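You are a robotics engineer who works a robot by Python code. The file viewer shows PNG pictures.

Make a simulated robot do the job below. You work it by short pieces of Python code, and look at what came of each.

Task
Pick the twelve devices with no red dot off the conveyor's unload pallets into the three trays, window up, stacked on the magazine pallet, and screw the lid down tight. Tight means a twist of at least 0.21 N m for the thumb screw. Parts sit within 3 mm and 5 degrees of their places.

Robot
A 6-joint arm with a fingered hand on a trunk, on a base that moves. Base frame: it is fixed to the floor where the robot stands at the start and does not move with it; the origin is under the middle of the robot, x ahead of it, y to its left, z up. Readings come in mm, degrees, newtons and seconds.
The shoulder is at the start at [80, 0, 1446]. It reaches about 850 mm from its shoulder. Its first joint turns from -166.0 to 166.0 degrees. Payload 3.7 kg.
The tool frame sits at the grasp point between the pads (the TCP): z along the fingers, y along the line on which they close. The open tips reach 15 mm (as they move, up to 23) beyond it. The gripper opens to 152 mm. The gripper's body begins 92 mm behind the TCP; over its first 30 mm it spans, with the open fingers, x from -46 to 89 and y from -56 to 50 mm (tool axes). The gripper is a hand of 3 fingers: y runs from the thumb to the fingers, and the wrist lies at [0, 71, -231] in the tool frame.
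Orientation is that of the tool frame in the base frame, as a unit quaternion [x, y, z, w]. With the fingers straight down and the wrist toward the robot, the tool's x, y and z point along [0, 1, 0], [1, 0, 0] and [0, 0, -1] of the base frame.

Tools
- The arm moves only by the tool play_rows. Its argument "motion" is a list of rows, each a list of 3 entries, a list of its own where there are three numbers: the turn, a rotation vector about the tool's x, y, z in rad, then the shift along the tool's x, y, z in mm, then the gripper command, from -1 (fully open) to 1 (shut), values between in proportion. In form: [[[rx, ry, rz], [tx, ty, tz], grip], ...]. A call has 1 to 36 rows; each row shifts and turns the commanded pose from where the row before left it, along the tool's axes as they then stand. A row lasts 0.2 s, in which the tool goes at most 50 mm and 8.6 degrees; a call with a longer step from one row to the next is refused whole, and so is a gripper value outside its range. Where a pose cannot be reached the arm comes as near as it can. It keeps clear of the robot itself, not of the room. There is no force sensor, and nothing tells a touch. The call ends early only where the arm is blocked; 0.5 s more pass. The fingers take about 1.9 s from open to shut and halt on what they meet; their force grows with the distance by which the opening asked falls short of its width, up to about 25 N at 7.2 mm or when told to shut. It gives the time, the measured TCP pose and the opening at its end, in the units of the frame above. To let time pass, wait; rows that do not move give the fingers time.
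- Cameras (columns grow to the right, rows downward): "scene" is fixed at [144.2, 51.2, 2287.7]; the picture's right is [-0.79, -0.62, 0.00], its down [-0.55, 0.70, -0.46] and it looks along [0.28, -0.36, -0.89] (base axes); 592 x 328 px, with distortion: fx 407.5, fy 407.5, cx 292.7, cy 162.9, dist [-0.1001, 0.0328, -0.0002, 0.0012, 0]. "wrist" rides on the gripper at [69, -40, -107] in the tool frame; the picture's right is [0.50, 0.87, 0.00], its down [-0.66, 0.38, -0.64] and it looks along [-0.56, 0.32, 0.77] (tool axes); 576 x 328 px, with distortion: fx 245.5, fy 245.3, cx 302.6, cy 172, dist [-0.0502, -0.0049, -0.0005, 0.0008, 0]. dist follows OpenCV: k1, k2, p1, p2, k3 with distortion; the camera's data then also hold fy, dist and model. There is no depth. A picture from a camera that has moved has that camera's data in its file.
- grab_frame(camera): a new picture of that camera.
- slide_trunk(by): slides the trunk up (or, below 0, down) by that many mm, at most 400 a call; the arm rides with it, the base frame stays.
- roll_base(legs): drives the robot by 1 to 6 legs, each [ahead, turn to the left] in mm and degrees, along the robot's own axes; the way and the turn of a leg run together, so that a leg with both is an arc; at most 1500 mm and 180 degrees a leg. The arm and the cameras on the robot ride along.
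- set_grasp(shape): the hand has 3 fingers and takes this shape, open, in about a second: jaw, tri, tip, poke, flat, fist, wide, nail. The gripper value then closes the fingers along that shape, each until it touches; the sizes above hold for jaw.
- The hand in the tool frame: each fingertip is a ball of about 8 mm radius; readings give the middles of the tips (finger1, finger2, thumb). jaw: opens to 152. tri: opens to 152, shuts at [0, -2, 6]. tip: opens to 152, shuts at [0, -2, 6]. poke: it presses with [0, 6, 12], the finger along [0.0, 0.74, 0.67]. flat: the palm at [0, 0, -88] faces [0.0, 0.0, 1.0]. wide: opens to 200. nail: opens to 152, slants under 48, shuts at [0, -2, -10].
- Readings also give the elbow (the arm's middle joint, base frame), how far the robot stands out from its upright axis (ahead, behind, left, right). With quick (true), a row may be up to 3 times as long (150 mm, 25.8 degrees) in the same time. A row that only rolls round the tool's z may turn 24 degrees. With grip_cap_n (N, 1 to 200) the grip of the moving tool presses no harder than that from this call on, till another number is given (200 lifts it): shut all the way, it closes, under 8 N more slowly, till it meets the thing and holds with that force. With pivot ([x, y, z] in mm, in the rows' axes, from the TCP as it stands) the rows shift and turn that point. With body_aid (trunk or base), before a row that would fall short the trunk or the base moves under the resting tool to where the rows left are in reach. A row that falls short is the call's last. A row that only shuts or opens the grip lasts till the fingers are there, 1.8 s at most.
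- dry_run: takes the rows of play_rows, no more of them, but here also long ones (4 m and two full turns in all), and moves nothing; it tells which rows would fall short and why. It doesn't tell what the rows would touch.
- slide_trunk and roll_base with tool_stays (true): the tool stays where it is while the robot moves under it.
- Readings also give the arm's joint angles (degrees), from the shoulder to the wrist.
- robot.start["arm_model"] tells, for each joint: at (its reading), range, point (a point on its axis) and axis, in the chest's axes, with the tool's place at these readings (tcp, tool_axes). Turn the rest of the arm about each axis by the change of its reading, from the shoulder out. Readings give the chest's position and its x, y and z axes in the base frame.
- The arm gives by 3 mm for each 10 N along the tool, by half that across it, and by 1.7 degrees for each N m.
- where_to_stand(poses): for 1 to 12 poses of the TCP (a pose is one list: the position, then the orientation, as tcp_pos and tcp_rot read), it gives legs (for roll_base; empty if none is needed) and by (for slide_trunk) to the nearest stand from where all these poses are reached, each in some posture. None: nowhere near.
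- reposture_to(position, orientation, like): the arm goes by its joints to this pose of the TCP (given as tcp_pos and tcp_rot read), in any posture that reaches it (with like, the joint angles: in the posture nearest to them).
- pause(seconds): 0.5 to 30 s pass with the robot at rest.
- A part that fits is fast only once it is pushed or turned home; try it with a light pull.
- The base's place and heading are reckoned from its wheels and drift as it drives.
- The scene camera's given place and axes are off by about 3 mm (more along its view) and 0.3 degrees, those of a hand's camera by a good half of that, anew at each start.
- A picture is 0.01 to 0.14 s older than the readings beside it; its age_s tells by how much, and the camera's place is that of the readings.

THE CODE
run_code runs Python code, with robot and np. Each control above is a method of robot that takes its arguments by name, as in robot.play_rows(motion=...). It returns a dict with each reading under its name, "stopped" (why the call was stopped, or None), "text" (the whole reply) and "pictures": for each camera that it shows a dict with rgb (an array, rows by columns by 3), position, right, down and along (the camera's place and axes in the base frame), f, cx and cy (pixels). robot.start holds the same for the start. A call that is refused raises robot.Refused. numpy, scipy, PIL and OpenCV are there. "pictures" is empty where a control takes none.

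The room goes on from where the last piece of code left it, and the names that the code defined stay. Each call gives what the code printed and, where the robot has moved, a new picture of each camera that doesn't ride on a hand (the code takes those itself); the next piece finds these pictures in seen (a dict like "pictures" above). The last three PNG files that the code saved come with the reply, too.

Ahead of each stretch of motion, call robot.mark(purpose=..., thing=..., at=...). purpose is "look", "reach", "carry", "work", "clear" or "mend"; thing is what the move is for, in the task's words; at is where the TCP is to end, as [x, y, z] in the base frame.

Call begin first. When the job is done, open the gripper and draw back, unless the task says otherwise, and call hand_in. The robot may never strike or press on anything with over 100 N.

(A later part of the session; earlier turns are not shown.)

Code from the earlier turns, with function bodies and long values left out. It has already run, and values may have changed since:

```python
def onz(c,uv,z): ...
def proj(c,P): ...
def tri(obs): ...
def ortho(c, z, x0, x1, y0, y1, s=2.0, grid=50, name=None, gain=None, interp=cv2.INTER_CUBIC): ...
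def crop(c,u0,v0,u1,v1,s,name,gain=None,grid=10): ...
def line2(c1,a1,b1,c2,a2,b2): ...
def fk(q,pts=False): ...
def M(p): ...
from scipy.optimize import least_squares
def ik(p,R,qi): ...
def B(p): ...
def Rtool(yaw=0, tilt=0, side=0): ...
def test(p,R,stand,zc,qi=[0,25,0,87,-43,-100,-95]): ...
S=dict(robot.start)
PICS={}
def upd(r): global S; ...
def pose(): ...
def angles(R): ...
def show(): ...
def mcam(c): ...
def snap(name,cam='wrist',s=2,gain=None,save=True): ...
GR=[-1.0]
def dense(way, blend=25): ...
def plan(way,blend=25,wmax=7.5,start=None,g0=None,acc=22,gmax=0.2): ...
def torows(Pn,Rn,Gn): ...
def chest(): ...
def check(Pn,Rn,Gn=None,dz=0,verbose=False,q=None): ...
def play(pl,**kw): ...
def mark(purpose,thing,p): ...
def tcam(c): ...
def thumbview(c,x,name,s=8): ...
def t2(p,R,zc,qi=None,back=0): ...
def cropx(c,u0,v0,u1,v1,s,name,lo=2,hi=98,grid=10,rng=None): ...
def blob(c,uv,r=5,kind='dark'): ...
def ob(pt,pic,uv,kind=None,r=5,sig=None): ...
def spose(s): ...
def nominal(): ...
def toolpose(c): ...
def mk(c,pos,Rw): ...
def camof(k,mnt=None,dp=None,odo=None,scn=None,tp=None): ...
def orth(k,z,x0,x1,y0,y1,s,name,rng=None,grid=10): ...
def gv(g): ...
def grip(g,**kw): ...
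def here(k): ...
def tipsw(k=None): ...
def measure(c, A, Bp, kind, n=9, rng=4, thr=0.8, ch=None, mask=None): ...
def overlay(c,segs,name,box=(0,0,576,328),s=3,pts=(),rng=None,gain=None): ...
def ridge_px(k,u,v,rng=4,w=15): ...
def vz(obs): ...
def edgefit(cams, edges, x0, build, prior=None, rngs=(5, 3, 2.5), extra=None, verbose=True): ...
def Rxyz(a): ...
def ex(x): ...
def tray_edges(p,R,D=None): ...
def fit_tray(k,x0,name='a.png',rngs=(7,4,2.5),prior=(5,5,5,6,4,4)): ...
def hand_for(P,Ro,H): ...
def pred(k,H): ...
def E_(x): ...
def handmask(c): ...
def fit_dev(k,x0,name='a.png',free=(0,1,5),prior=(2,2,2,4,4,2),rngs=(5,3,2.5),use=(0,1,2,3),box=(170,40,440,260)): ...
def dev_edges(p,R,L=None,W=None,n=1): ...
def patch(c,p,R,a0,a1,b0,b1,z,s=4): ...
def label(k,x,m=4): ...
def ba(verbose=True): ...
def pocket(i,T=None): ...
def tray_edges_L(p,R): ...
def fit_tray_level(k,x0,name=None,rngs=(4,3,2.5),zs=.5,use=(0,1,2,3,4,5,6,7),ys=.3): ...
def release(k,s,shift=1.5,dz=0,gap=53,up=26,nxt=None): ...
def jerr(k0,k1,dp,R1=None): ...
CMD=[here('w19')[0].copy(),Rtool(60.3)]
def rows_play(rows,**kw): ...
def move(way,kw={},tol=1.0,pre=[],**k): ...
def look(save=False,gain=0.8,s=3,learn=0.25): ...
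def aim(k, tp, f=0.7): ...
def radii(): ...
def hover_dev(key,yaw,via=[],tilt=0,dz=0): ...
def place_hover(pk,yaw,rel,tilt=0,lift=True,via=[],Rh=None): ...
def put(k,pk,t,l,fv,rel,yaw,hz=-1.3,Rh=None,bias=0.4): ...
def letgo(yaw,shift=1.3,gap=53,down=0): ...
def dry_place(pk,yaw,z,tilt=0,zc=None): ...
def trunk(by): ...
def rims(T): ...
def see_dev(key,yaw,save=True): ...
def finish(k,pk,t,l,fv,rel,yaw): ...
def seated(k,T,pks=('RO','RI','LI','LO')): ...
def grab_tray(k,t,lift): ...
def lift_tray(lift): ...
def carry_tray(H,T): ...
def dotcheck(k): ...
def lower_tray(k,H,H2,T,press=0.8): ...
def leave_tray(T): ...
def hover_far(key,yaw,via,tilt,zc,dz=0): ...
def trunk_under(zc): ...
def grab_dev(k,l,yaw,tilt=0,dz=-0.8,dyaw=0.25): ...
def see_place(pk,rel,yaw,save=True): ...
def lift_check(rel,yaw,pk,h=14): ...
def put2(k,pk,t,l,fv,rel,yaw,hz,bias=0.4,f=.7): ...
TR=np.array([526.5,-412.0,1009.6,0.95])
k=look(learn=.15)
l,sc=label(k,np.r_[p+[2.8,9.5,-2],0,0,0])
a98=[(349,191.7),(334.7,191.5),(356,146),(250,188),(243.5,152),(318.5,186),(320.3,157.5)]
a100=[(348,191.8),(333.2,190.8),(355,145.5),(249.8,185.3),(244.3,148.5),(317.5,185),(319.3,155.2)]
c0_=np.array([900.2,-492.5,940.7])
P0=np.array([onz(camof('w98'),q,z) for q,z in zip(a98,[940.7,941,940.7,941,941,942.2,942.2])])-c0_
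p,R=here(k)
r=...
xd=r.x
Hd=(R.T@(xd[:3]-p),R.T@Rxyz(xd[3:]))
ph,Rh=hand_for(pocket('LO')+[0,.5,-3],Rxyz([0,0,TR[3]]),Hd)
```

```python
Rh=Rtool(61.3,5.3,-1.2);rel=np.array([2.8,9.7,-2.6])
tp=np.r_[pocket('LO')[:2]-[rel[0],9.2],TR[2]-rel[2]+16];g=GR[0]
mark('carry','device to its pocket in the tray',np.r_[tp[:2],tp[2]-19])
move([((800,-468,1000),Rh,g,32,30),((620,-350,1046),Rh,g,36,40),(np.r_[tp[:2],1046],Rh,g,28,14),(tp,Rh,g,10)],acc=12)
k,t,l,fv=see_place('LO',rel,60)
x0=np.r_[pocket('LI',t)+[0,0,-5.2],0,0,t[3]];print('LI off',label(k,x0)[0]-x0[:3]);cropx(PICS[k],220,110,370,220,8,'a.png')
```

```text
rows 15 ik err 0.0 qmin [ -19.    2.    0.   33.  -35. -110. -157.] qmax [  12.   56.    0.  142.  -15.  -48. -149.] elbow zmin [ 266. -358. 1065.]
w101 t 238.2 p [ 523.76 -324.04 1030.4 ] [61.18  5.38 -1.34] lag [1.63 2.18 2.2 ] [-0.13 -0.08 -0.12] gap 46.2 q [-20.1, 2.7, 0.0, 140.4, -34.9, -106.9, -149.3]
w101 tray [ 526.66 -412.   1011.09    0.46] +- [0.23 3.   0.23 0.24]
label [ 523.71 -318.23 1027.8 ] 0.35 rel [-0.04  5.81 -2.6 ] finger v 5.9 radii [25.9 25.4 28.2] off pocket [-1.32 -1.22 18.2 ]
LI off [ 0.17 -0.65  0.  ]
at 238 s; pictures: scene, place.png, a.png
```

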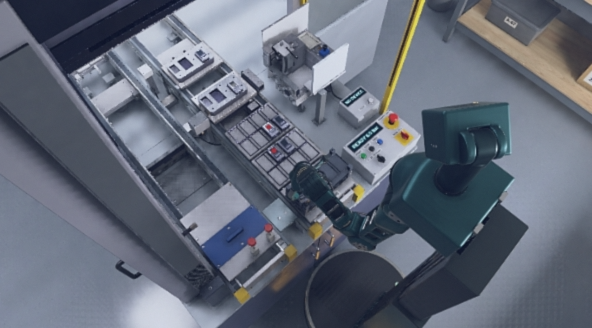

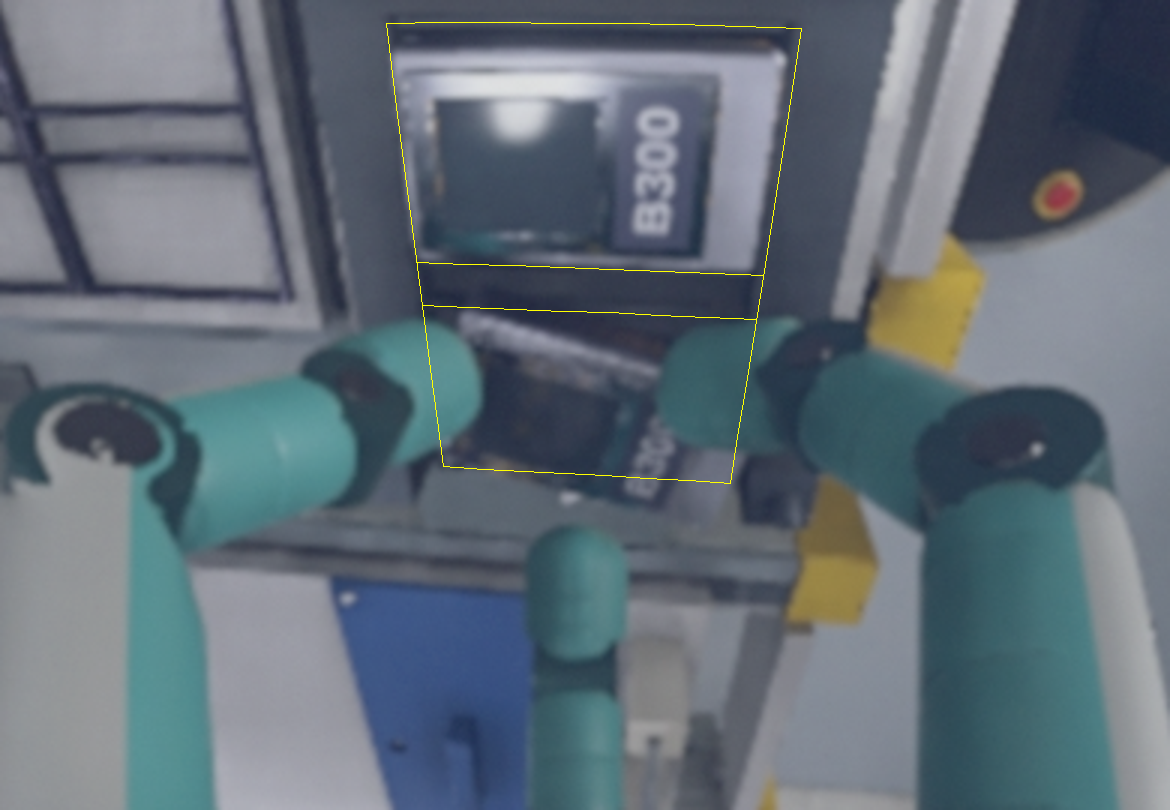

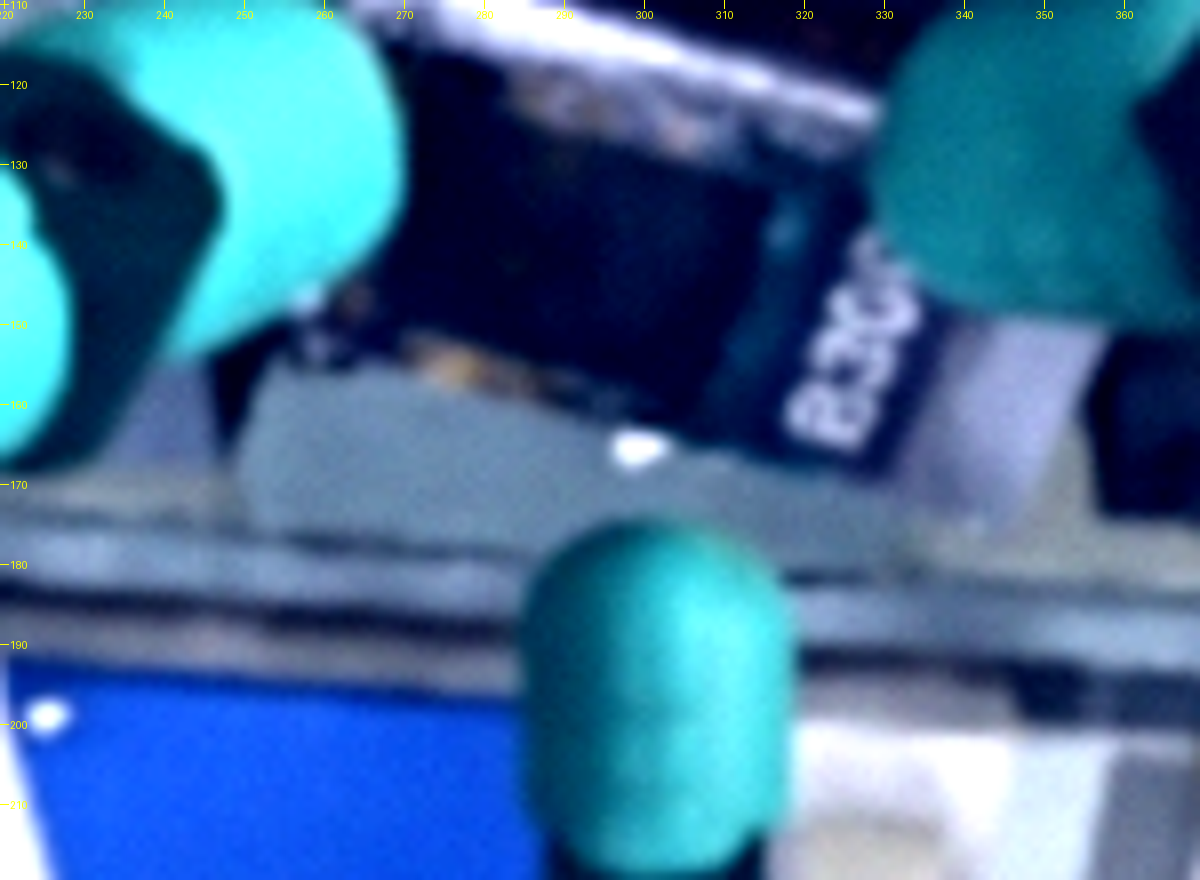

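```python
upd(robot.pause(seconds=0.5))
k=look(learn=0);print(radii())
crop(PICS[k],200,40,420,220,6,'a.png',gain=.7)
snap('s5','scene',save=False);crop(PICS['s5'],260,140,360,230,10,'b.png',gain=.7)
```

```text
w102 t 238.7 p [ 523.75 -324.57 1029.58] [61.13  5.35 -1.37] lag [1.22 1.1  0.83] [-0.12 -0.04 -0.14] gap 41.0 q [-20.1, 2.6, 0.0, 140.4, -34.8, -106.7, -149.2]
[23.8 24.2 26.9]
at 239 s; pictures: scene, a.png, b.png
```

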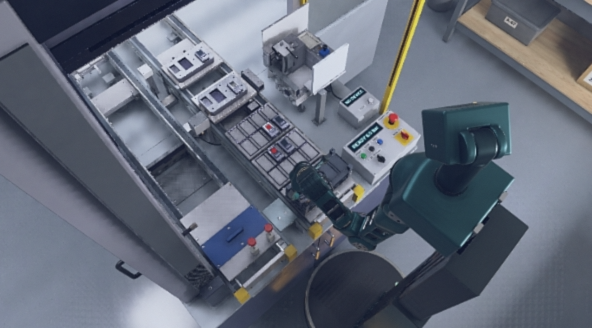

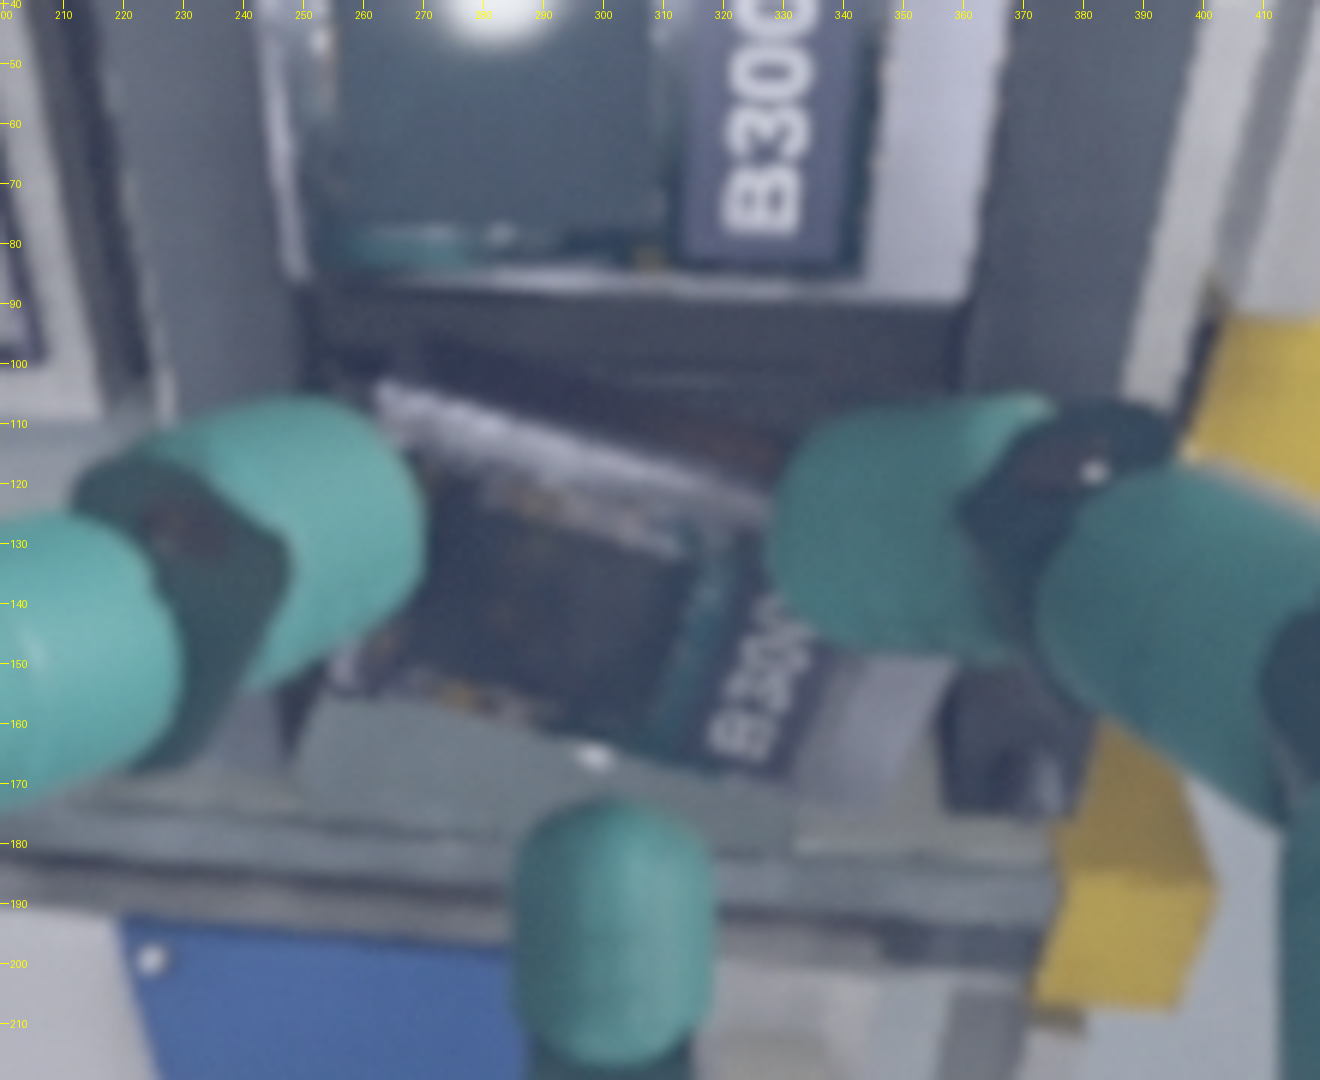

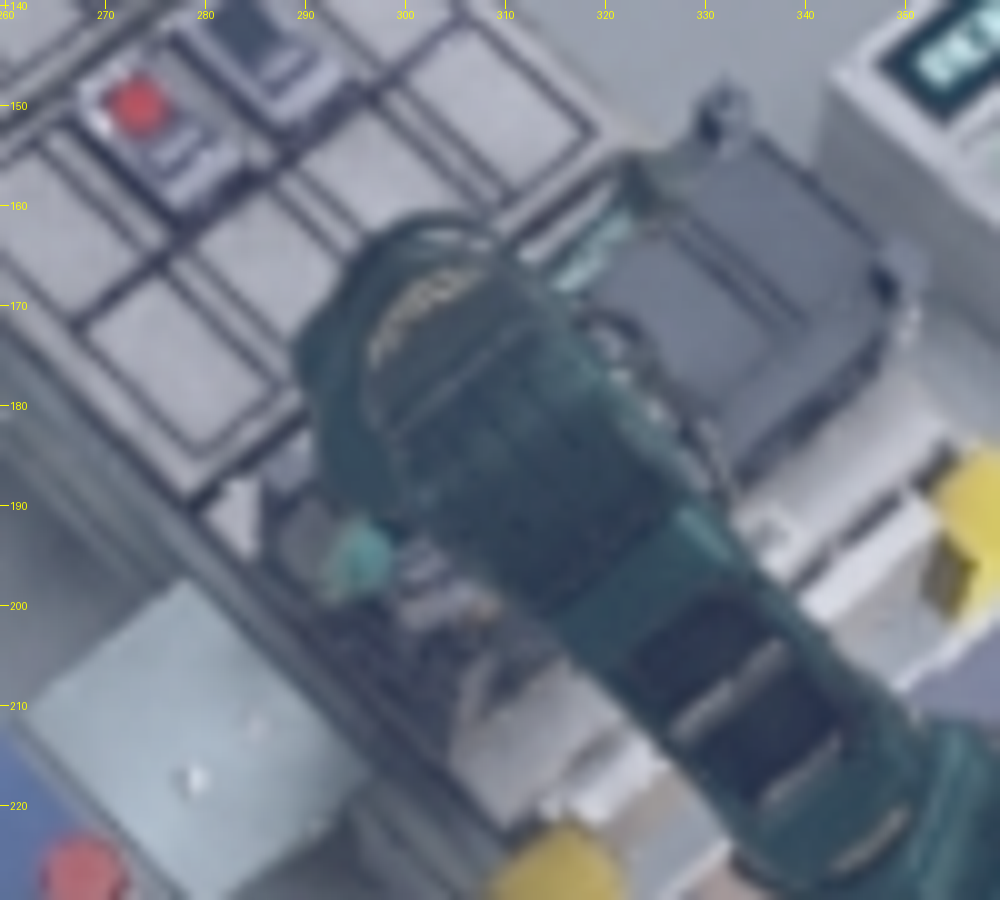

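```python
c=camof(k);print(P0.round(1))
Pm=np.array([P0[0],P0[1],P0[3],P0[5],[31.2,-17.15,-1.8]]);uv=np.array([(345.5,174.5),(331,171.5),(255,153.5),(322,165.7),(262.5,103)])
def lin(x,A_,B_,q):
    a_,b_=proj(c,x[:3]+np.array([A_,B_])@Rxyz(x[3:]).T);d_=(b_-a_)/np.linalg.norm(b_-a_);return (q[0]-a_[0])*d_[1]-(q[1]-a_[1])*d_[0]
def res(x,z0,w): return np.r_[(proj(c,x[:3]+Pm@Rxyz(x[3:]).T)-uv).ravel(),lin(x,(-31,-17.15,-1.8),(31,-17.15,-1.8),(326,122)),lin(x,(-31.2,-17,0),(-31.2,17,0),(358,150)),(x[2]-z0)*w,x[3]/6,x[4]/6]
for z0,w in ((1007,.3),(1008.4,3),(1006,3)):
    r=least_squares(res,np.r_[525,-312,1007,0,0,-12],args=(z0,w));xd=r.x;print(xd,r.fun.round(1))
    print('  bottom corners rel pocket',((xd[:3]+np.array([[a_,b_,-15.8] for a_ in(-31,31) for b_ in(-17,17)])@Rxyz(xd[3:]).T-pocket('LO')+[0,0,21])@Rxyz([0,0,TR[3]])).round(1).tolist())
r=least_squares(res,np.r_[525,-312,1007,0,0,-12],args=(1007.5,.5));xd=r.x
overlay(c,[e[:2] for e in dev_edges(xd[:3],Rxyz(xd[3:]))]+rims(TR),'a.png',(200,40,420,220),6,gain=.7)
```

```text
[[-31.2  16.4   0. ]
 [-22.5  16.5   0.3]
 [-30.6 -16.9   0. ]
 [ 29.4  16.6   0.3]
 [ 29.3 -10.6   0.3]
 [-12.5  11.3   1.5]
 [-12.5  -9.7   1.5]]
[ 521.86 -320.09 1010.1    -1.13   -3.94  -15.33] [-1.   0.5  1.5  0.8  0.3 -0.1 -1.2 -1.5  0.1  0.6  0.5 -0.2  0.9 -0.2 -0.7]
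  bottom corners rel pocket [[-36.6, -11.3, 3.9], [-27.1, 21.3, 3.3], [22.7, -28.6, 8.2], [32.3, 4.0, 7.5]]
[ 522.1  -319.2  1008.5    -0.06   -2.82  -14.73] [-1.   0.6  1.4  0.9  0.9 -0.1 -1.4 -1.7  0.3  0.7  0.5  0.5  0.3 -0.  -0.5]
  bottom corners rel pocket [[-36.5, -10.4, 2.6], [-27.3, 22.4, 2.6], [23.1, -27.1, 5.7], [32.3, 5.6, 5.6]]
[ 522.41 -317.93 1006.21    1.62   -1.42  -13.93] [-1.2  0.6  1.3  0.9  1.8 -0.2 -1.6 -1.9  0.8  1.   0.6  1.4  0.6  0.3 -0.2]
  bottom corners rel pocket [[-36.3, -9.0, 0.6], [-27.6, 23.8, 1.5], [23.6, -24.9, 2.1], [32.3, 7.9, 3.1]]
at 239 s; pictures: a.png
```

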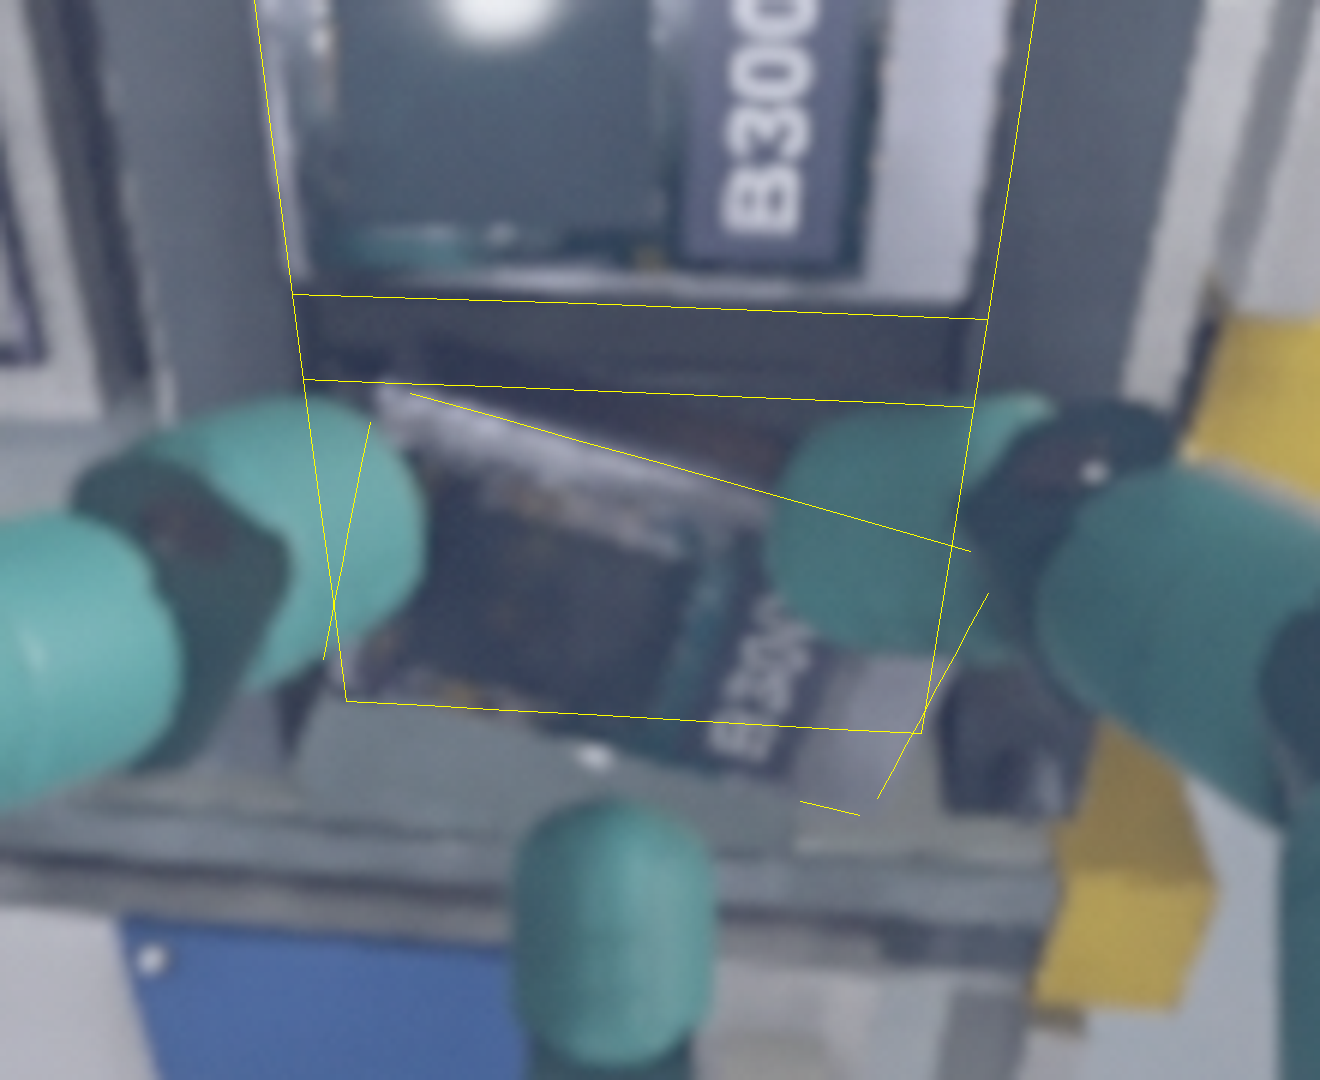

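```python
xd=np.array([522.0,-319.0,1008.5,0,0,-14.7]);bh=Rxyz(xd[3:])[:,1]
tp=xd[:3]+8*bh;tp[2]=1028
mark('mend','dropped device, turn it into its pocket',np.r_[tp[:2],1021])
R=Rtool(45.3,1.7)
move([((CMD[0]+tp)/2+[0,0,2],Rtool(53,3.5,-.6),gv(48),8,6),(tp,R,gv(45),7)],wmax=5,tol=2)
k=look(learn=.4);print(radii(),tipsw(k).round(1))
l,sc=label(k,xd,5);print(l,sc)
overlay(camof(k),[e[:2] for e in dev_edges(xd[:3],Rxyz(xd[3:]))]+rims(TR),'a.png',(200,40,420,220),6,gain=.7)
```

```text
rows 5 ik err 4.9 qmin [ -22.    2.    0.  135.  -43. -115. -149.] qmax [ -20.    7.    0.  141.  -34. -106. -138.] elbow zmin [ 267. -358. 1065.]
[ 523. -326. 1029.] [ -20.    2.    0.  141.  -34. -106. -149.] 0.0 elb [ 267. -358. 1065.]
[ 523. -324. 1029.] [ -20.    3.    0.  140.  -35. -108. -148.] 0.0 elb [ 271. -356. 1065.]
[ 523. -321. 1030.] [ -21.    4.    0.  139.  -38. -110. -146.] 0.0 elb [ 279. -351. 1067.]
[ 524. -316. 1030.] [ -22.    6.    0.  137.  -41. -113. -142.] 0.0 elb [ 288. -346. 1069.]
[ 524. -313. 1028.] [ -22.    7.    0.  135.  -42. -115. -139.] 2.1 elb [ 292. -343. 1070.]
[ 524. -311. 1028.] [ -22.    7.    0.  135.  -43. -115. -138.] 4.9 elb [ 292. -343. 1070.]
rows 5 ik err 4.9 qmin [ -22.    2.    0.  135.  -43. -115. -149.] qmax [ -20.    7.    0.  141.  -34. -106. -138.] elbow zmin [ 267. -358. 1065.]
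Traceback (most recent call last):
  File "code129", line 5, in <module>
    move([((CMD[0]+tp)/2+[0,0,2],Rtool(53,3.5,-.6),gv(48),8,6),(tp,R,gv(45),7)],wmax=5,tol=2)
    ~~~~^^^^^^^^^^^^^^^^^^^^^^^^^^^^^^^^^^^^^^^^^^^^^^^^^^^^^^^^^^^^^^^^^^^^^^^^^^^^^^^^^^^^^
  File "code43", line 12, in move
    if e>tol: check(*pl,verbose=True);raise RuntimeError('out of reach')
                                      ^^^^^^^^^^^^^^^^^^^^^^^^^^^^^^^^^^
RuntimeError: out of reach
at 239 s; pictures: none, as the robot has not moved
```

```python
move([((523.5,-320,1034),Rtool(55,3.5,-.6),gv(48),8)],wmax=5)
trunk_under(1478)
move([(tp,R,gv(45),7)],wmax=5)
k=look(learn=.4);print(radii(),tipsw(k).round(1))
l,sc=label(k,xd,5);print(l,sc)
overlay(camof(k),[e[:2] for e in dev_edges(xd[:3],Rxyz(xd[3:]))]+rims(TR),'a.png',(200,40,420,220),6,gain=.7)
```

```text
rows 3 ik err 0.0 qmin [ -21.    2.    0.  139.  -38. -112. -149.] qmax [ -20.    6.    0.  141.  -34. -106. -146.] elbow zmin [ 267. -358. 1065.]
chest z 1477.4 tcp moved [-0.68 -0.21 -2.3 ] off cmd [ 0.65  1.61 -0.  ] took 1.8000000000000114
rows 4 ik err 0.0 qmin [ -23.   -3.    0.  125.  -39. -104. -134.] qmax [ -21.   -0.    0.  129.  -35.  -97. -126.] elbow zmin [ 239. -370. 1135.]
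w103 t 242.4 p [ 523.02 -310.46 1029.18] [45.29  1.72 -0.03] lag [-1.01  0.8   1.18] [-0.03 -0.02 -0.01] gap 45.8 q [-22.7, 0.2, 0.0, 125.0, -39.3, -103.9, -126.5]
[31.5 31.9 31.2] [[ 492.7 -318.1 1022.6]
 [ 531.4 -279.6 1022.8]
 [ 545.4 -332.3 1024.2]]
[ 520.42 -318.49 1008.5 ] 0.9052519798278809
at 242 s; pictures: scene, a.png
```

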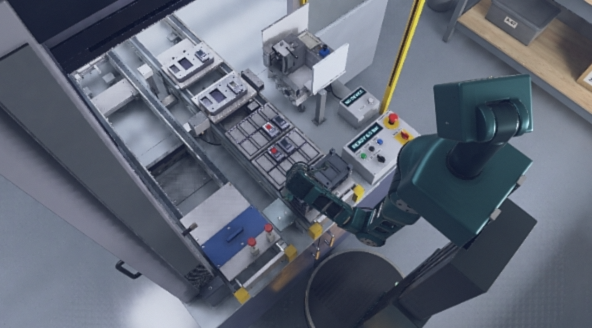

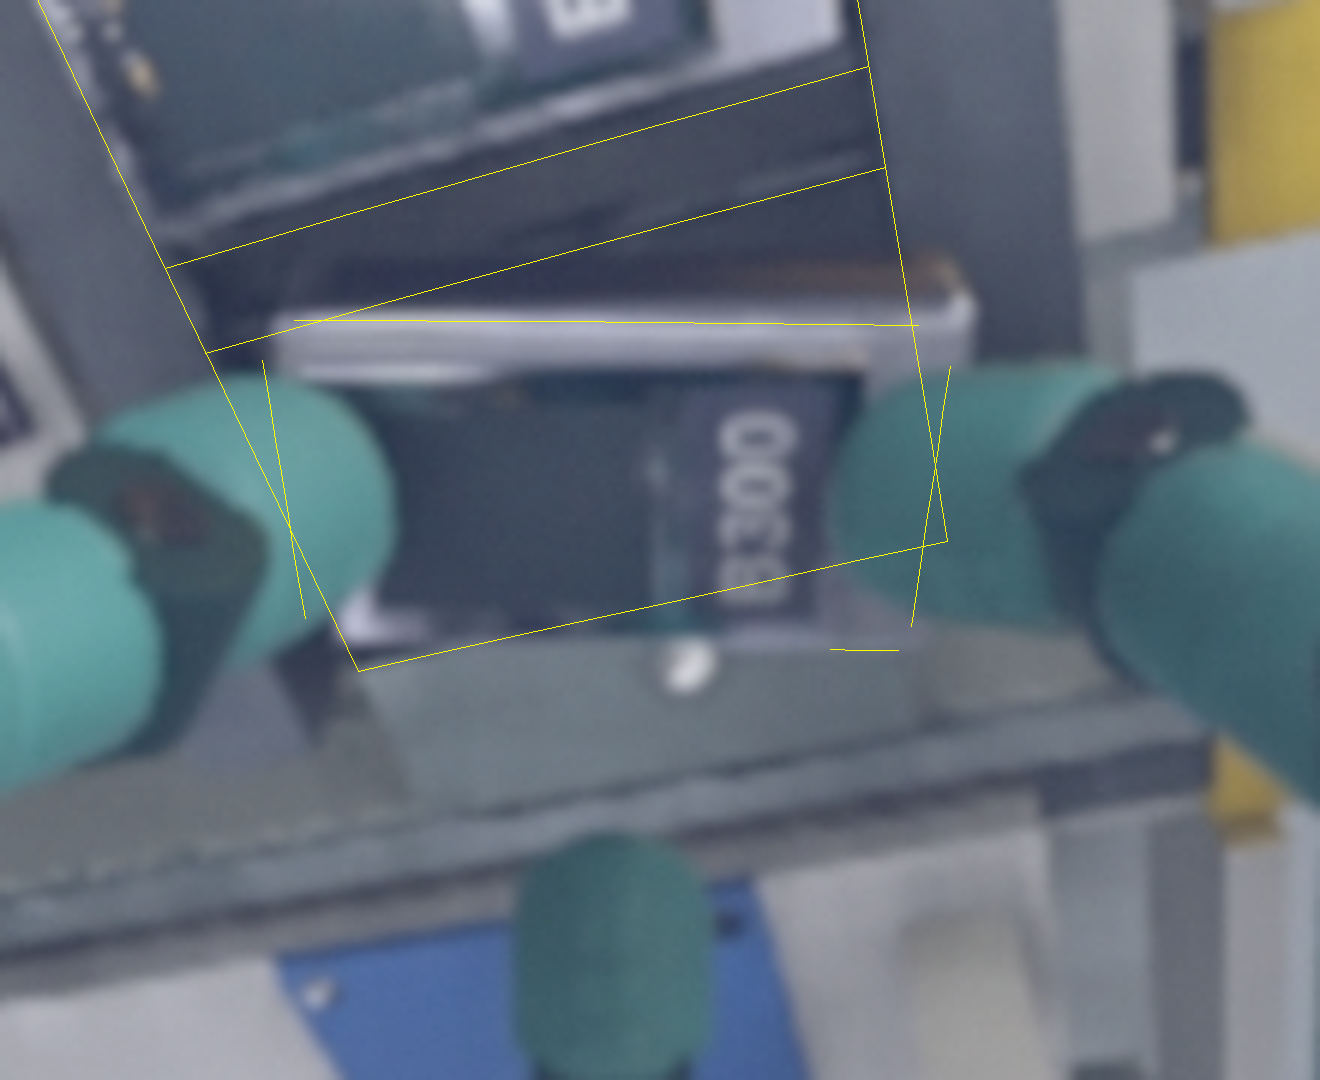

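```python
x1,_=fit_dev(k,np.r_[520.3,-318.8,1008.4,0,0,-13.5],'a.png',free=(0,1,3,4,5),prior=(2,2,2,2,2,2),rngs=(3,2.5),box=(200,40,420,220))
print(label(k,x1,3))
t=fit_tray_level(k,TR,None,use=(2,3));x0=np.r_[pocket('LI',TR)+[0,0,-5.2],0,0,TR[3]]
print(onz(camof(k),[(220.5,79.5),(340,46.5)],1004.4),pocket('LI',TR)+Rxyz([0,0,TR[3]])@[31.2,17.15,0],pocket('LI',TR)+Rxyz([0,0,TR[3]])@[-31.2,17.15,0])
```

```text
edges [(0, 0, 20, 0.0), (0, 1, 4, -0.1)]
w103 dev [ 520.26 -319.05 1008.4     1.83    0.99  -14.61] +- [1.93 0.53 1.04 1.87 0.81] rel TCP [ -2.76  -8.59 -20.78]
(array([ 520.32, -318.46, 1008.42]), 0.9040391445159912)
w103 tray [ 525.27 -412.02 1013.89    0.81] +- [0.25 3.   0.21 0.23]
[[ 557.64 -352.92 1004.4 ]
 [ 492.88 -353.02 1004.4 ]] [ 556.68 -350.34 1009.6 ] [ 494.29 -351.38 1009.6 ]
at 242 s; pictures: a.png
```

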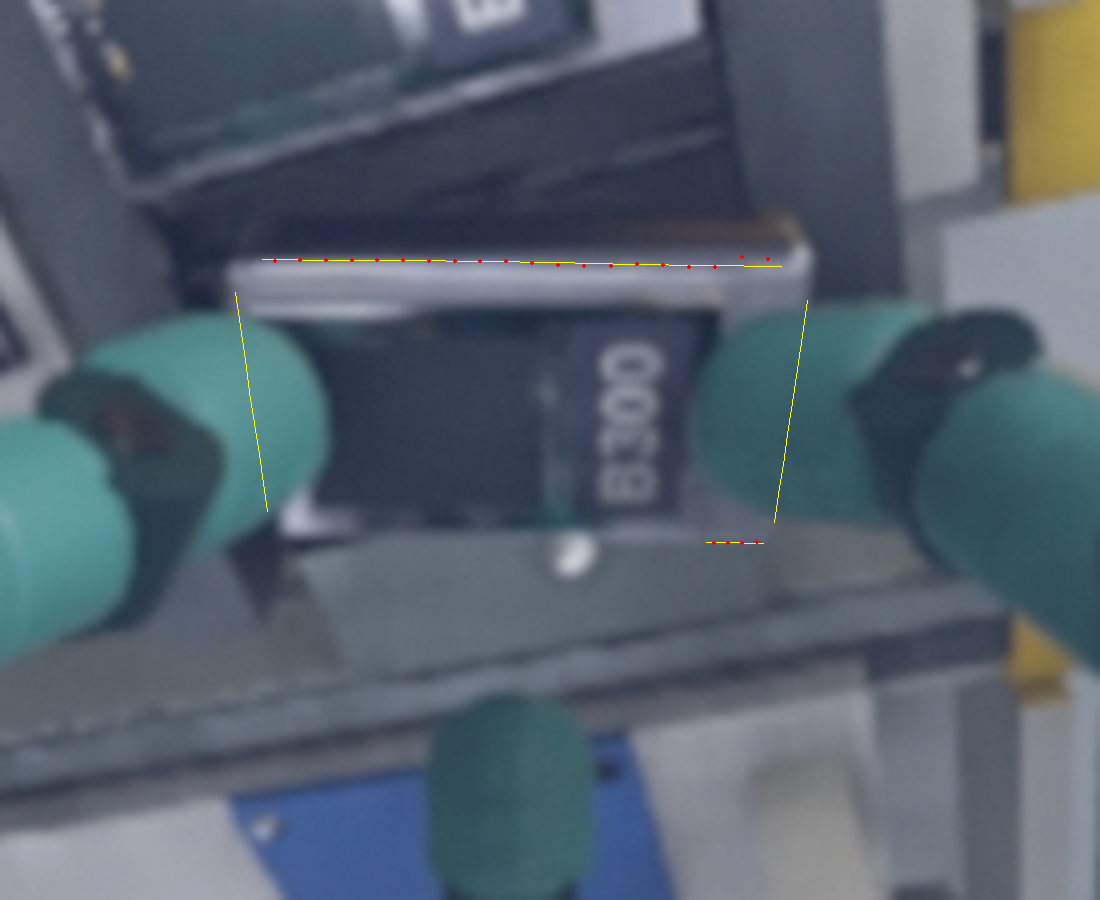

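```python
z0=here(k)[0][2]
move([(CMD[0]+[0,0,-8.2],CMD[1],GR[0],3)])
k=look(learn=0);print(z0-here(k)[0][2],radii(),tipsw(k).round(1));print(label(k,np.r_[520.3,-319,1008.5,0,0,-14.3],4))
crop(PICS[k],200,40,420,220,5,'a.png',gain=.7)
```

```text
rows 3 ik err 0.0 qmin [ -23.   -1.    0.  124.  -39. -104. -126.] qmax [ -23.   -0.    0.  125.  -39. -102. -125.] elbow zmin [ 252. -364. 1136.]
w104 t 243.2 p [ 523.86 -310.72 1026.03] [45.2   2.09 -0.14] lag [0.23 0.23 5.76] [-0.13 -0.39 -0.09] gap 46.9 q [-22.8, -0.1, 0.0, 124.4, -39.4, -102.9, -125.8]
3.14663338433661 [31.5 31.9 29.9] [[ 493.6 -318.3 1019.2]
 [ 532.3 -279.9 1019.7]
 [ 545.4 -331.7 1021.2]]
(array([ 521.34, -318.33, 1008.5 ]), 0.9028208255767822)
at 243 s; pictures: scene, a.png
```

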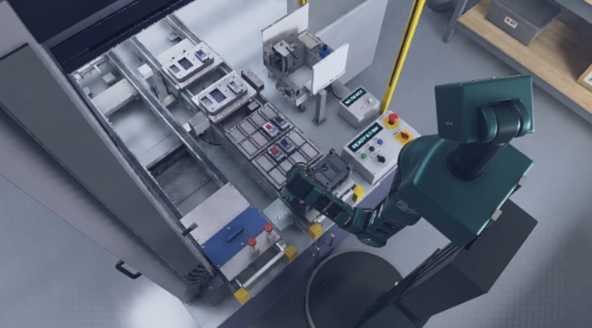

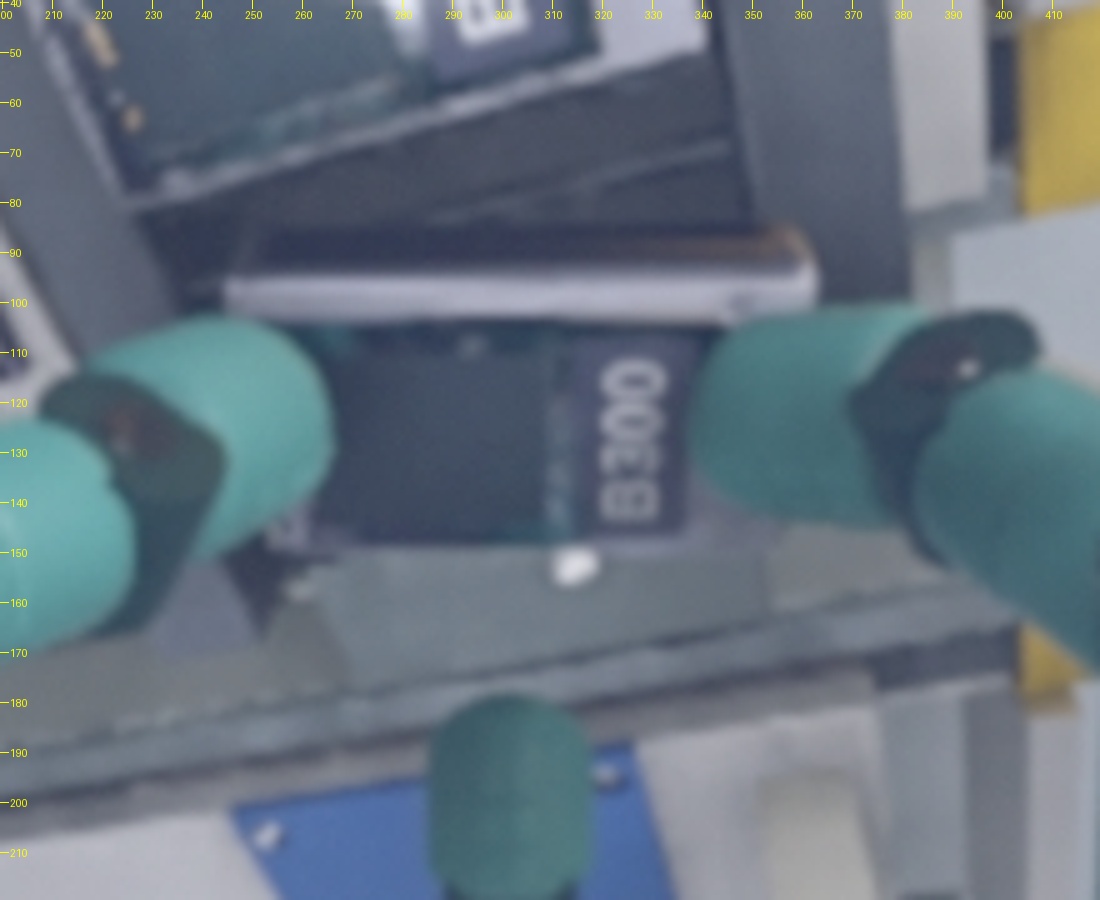

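```python
def twist(cen,ang,sh,n):
    p0=CMD[0].copy();R0=CMD[1].copy();Pn=[];Rn=[]
    for f in np.linspace(0,1,n+1):
        Z=Rxyz([0,0,ang*f]);Pn.append(np.array(cen)+Z@(p0-np.array(cen))+f*np.array(sh));Rn.append(Z@R0)
    return rows_play(torows(np.array(Pn),np.array(Rn),np.full(n+1,GR[0])))
twist([520.9,-320.0,1010],10.5,[2.8,1.7,1.2],5)
k=look(learn=0);print(radii(),tipsw(k).round(1));print(label(k,np.r_[523.7,-318,1010.5,0,0,-4],4))
overlay(camof(k),[e[:2] for e in dev_edges(np.array([523.7,-318.3,1010.5]),Rxyz([0,0,-4]))]+rims(TR),'a.png',(200,40,420,220),6,gain=.7)
```

```text
w105 t 244.5 p [ 524.57 -308.23 1026.82] [55.24  1.73  0.04] lag [-0.16  0.67  5.35] [-0.24 -0.05 -0.56] gap 45.2 q [-21.6, -1.5, 0.0, 126.1, -34.5, -98.0, -133.8]
[31.5 31.9 31. ] [[ 496.  -321.  1020.2]
 [ 527.5 -276.4 1020.3]
 [ 550.5 -325.5 1021.9]]
(array([ 524.03, -316.49, 1010.5 ]), 0.8729727268218994)
at 245 s; pictures: scene, a.png
```

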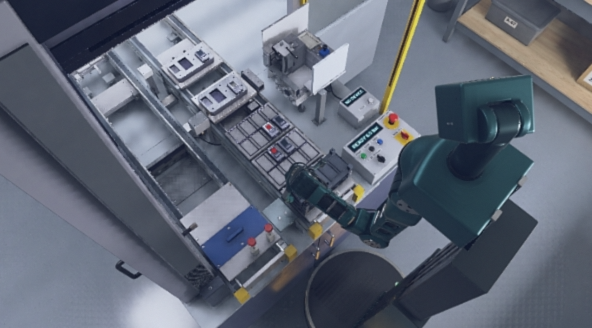

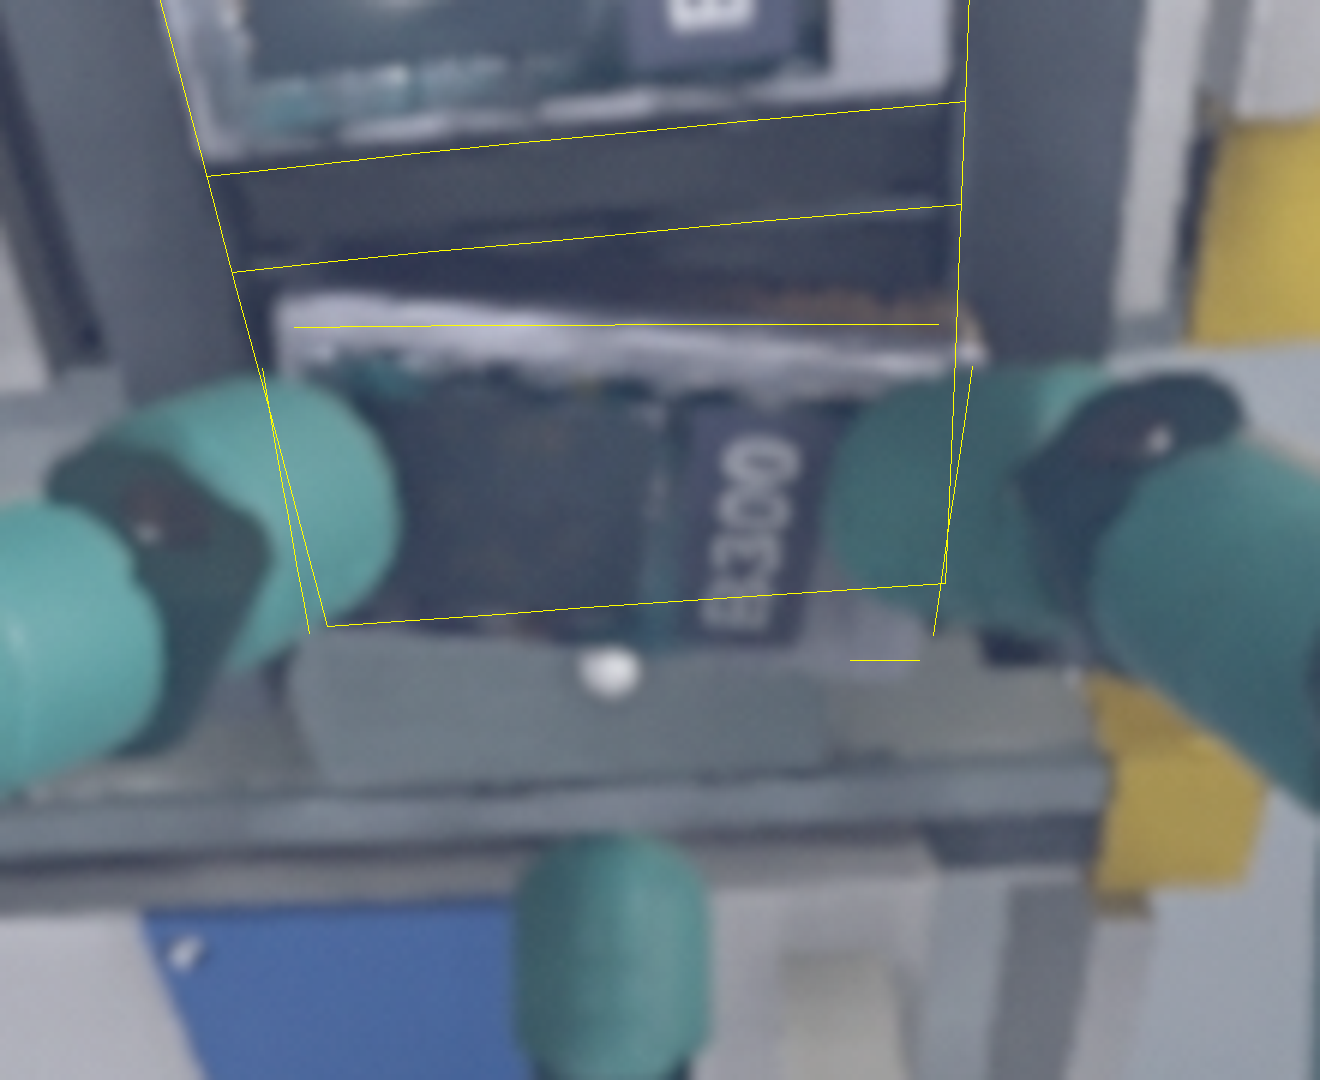

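```python
def corners_fit(k,uv,x0,z0,w=.5):
    c=camof(k);Pm=np.array([[31.2,-17.15,-1.8],[-31.2,-17.15,-1.8],[-31.2,16.5,0],[-12.5,11.3,1.5],[-12.5,-9.7,1.5]])
    r=least_squares(lambda x:np.r_[(proj(c,x[:3]+Pm@Rxyz(x[3:]).T)-uv).ravel(),(x[2]-z0)*w,x[3]/4,x[4]/4],x0);x=r.x
    print(k,x,r.fun.round(1));print('  bottom corners rel pocket',((x[:3]+np.array([[a_,b_,-15.8] for a_ in(-31,31) for b_ in(-17,17)])@Rxyz(x[3:]).T-pocket('LO')+[0,0,21])@Rxyz([0,0,TR[3]])).round(1).tolist())
    print('  tips in device frame',((tipsw(k)-x[:3])@Rxyz(x[3:])).round(1).tolist());return x
f6=lambda L:np.array(L)/6+[200-.5,40-.5]
x1=corners_fit('w103',f6([(275,322),(972,312),(922,645),(754,603),(760,412)]),np.r_[520,-319,1010,0,0,-14],1010.5)
x2=corners_fit('w105',f6([(272,297),(985,350),(918,680),(735,628),(762,437)]),np.r_[523,-319,1010,0,0,-10],1010.5)
crop(PICS[k],220,70,390,170,8,'a.png',gain=.6)
```

```text
w103 [ 520.07 -319.45 1009.77    0.96   -1.89  -14.55] [-0.2 -0.2 -0.1  0.6  1.  -0.7 -0.8  0.6  0.2 -0.4 -0.4  0.2 -0.5]
  bottom corners rel pocket [[-38.7, -10.3, 4.1], [-29.6, 22.4, 4.6], [21.0, -26.9, 6.1], [30.1, 5.9, 6.7]]
  tips in device frame [[-26.4, -5.4, 13.8], [1.4, 41.6, 12.3], [28.3, -5.4, 13.6]]
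w105 [ 523.77 -318.58 1010.99    0.15    1.57   -8.13] [-0.   0.3  0.1  0.6 -0.3 -0.2  0.2  0.2 -0.  -0.9  0.2  0.   0.4]
  bottom corners rel pocket [[-34.9, -13.3, 7.4], [-29.5, 20.2, 7.5], [26.3, -23.1, 5.7], [31.7, 10.5, 5.8]]
  tips in device frame [[-27.4, -6.3, 8.5], [-2.5, 42.3, 9.2], [27.1, -3.0, 11.7]]
at 245 s; pictures: a.png
```

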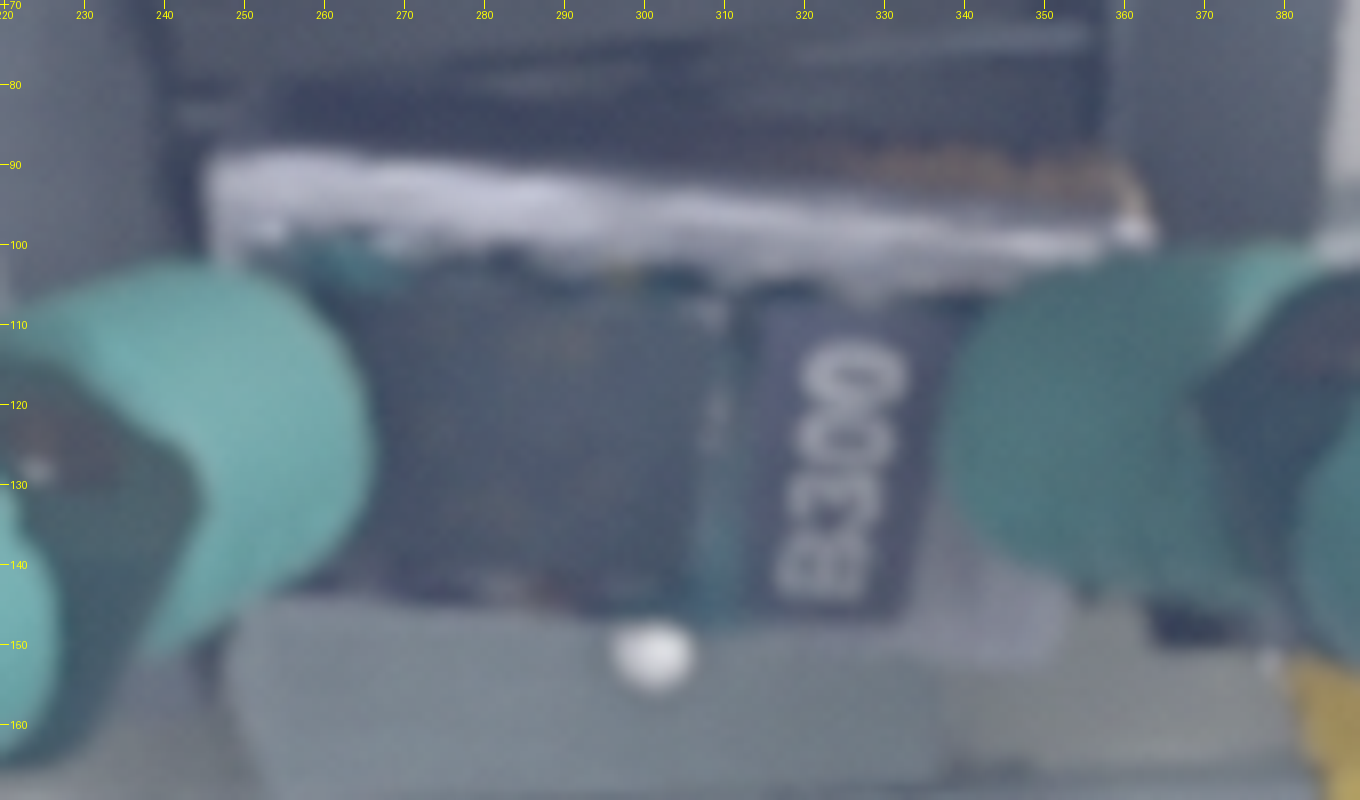

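```python
twist([523.8,-318.6,1010],8.5,[1.0,0.9,0],5)
k=look(learn=0);print(radii(),tipsw(k).round(1))
crop(PICS[k],220,70,390,170,8,'a.png',gain=.6)
overlay(camof(k),[e[:2] for e in dev_edges(pocket('LO')+[0,0,-5.2],Rxyz([0,0,TR[3]]))]+rims(TR),'b.png',(200,40,420,220),6,gain=.7)
```

```text
w106 t 246.0 p [ 523.61 -307.34 1025.04] [64.05  1.62  0.19] lag [-0.67  0.62  3.57] [-0.35 -0.   -0.25] gap 45.0 q [-20.4, -3.0, 0.0, 127.4, -29.6, -93.5, -140.7]
[31.5 31.9 30.8] [[ 497.4 -324.4 1018.5]
 [ 521.6 -275.5 1018.5]
 [ 551.6 -320.6 1019.2]]
at 246 s; pictures: scene, a.png, b.png
```

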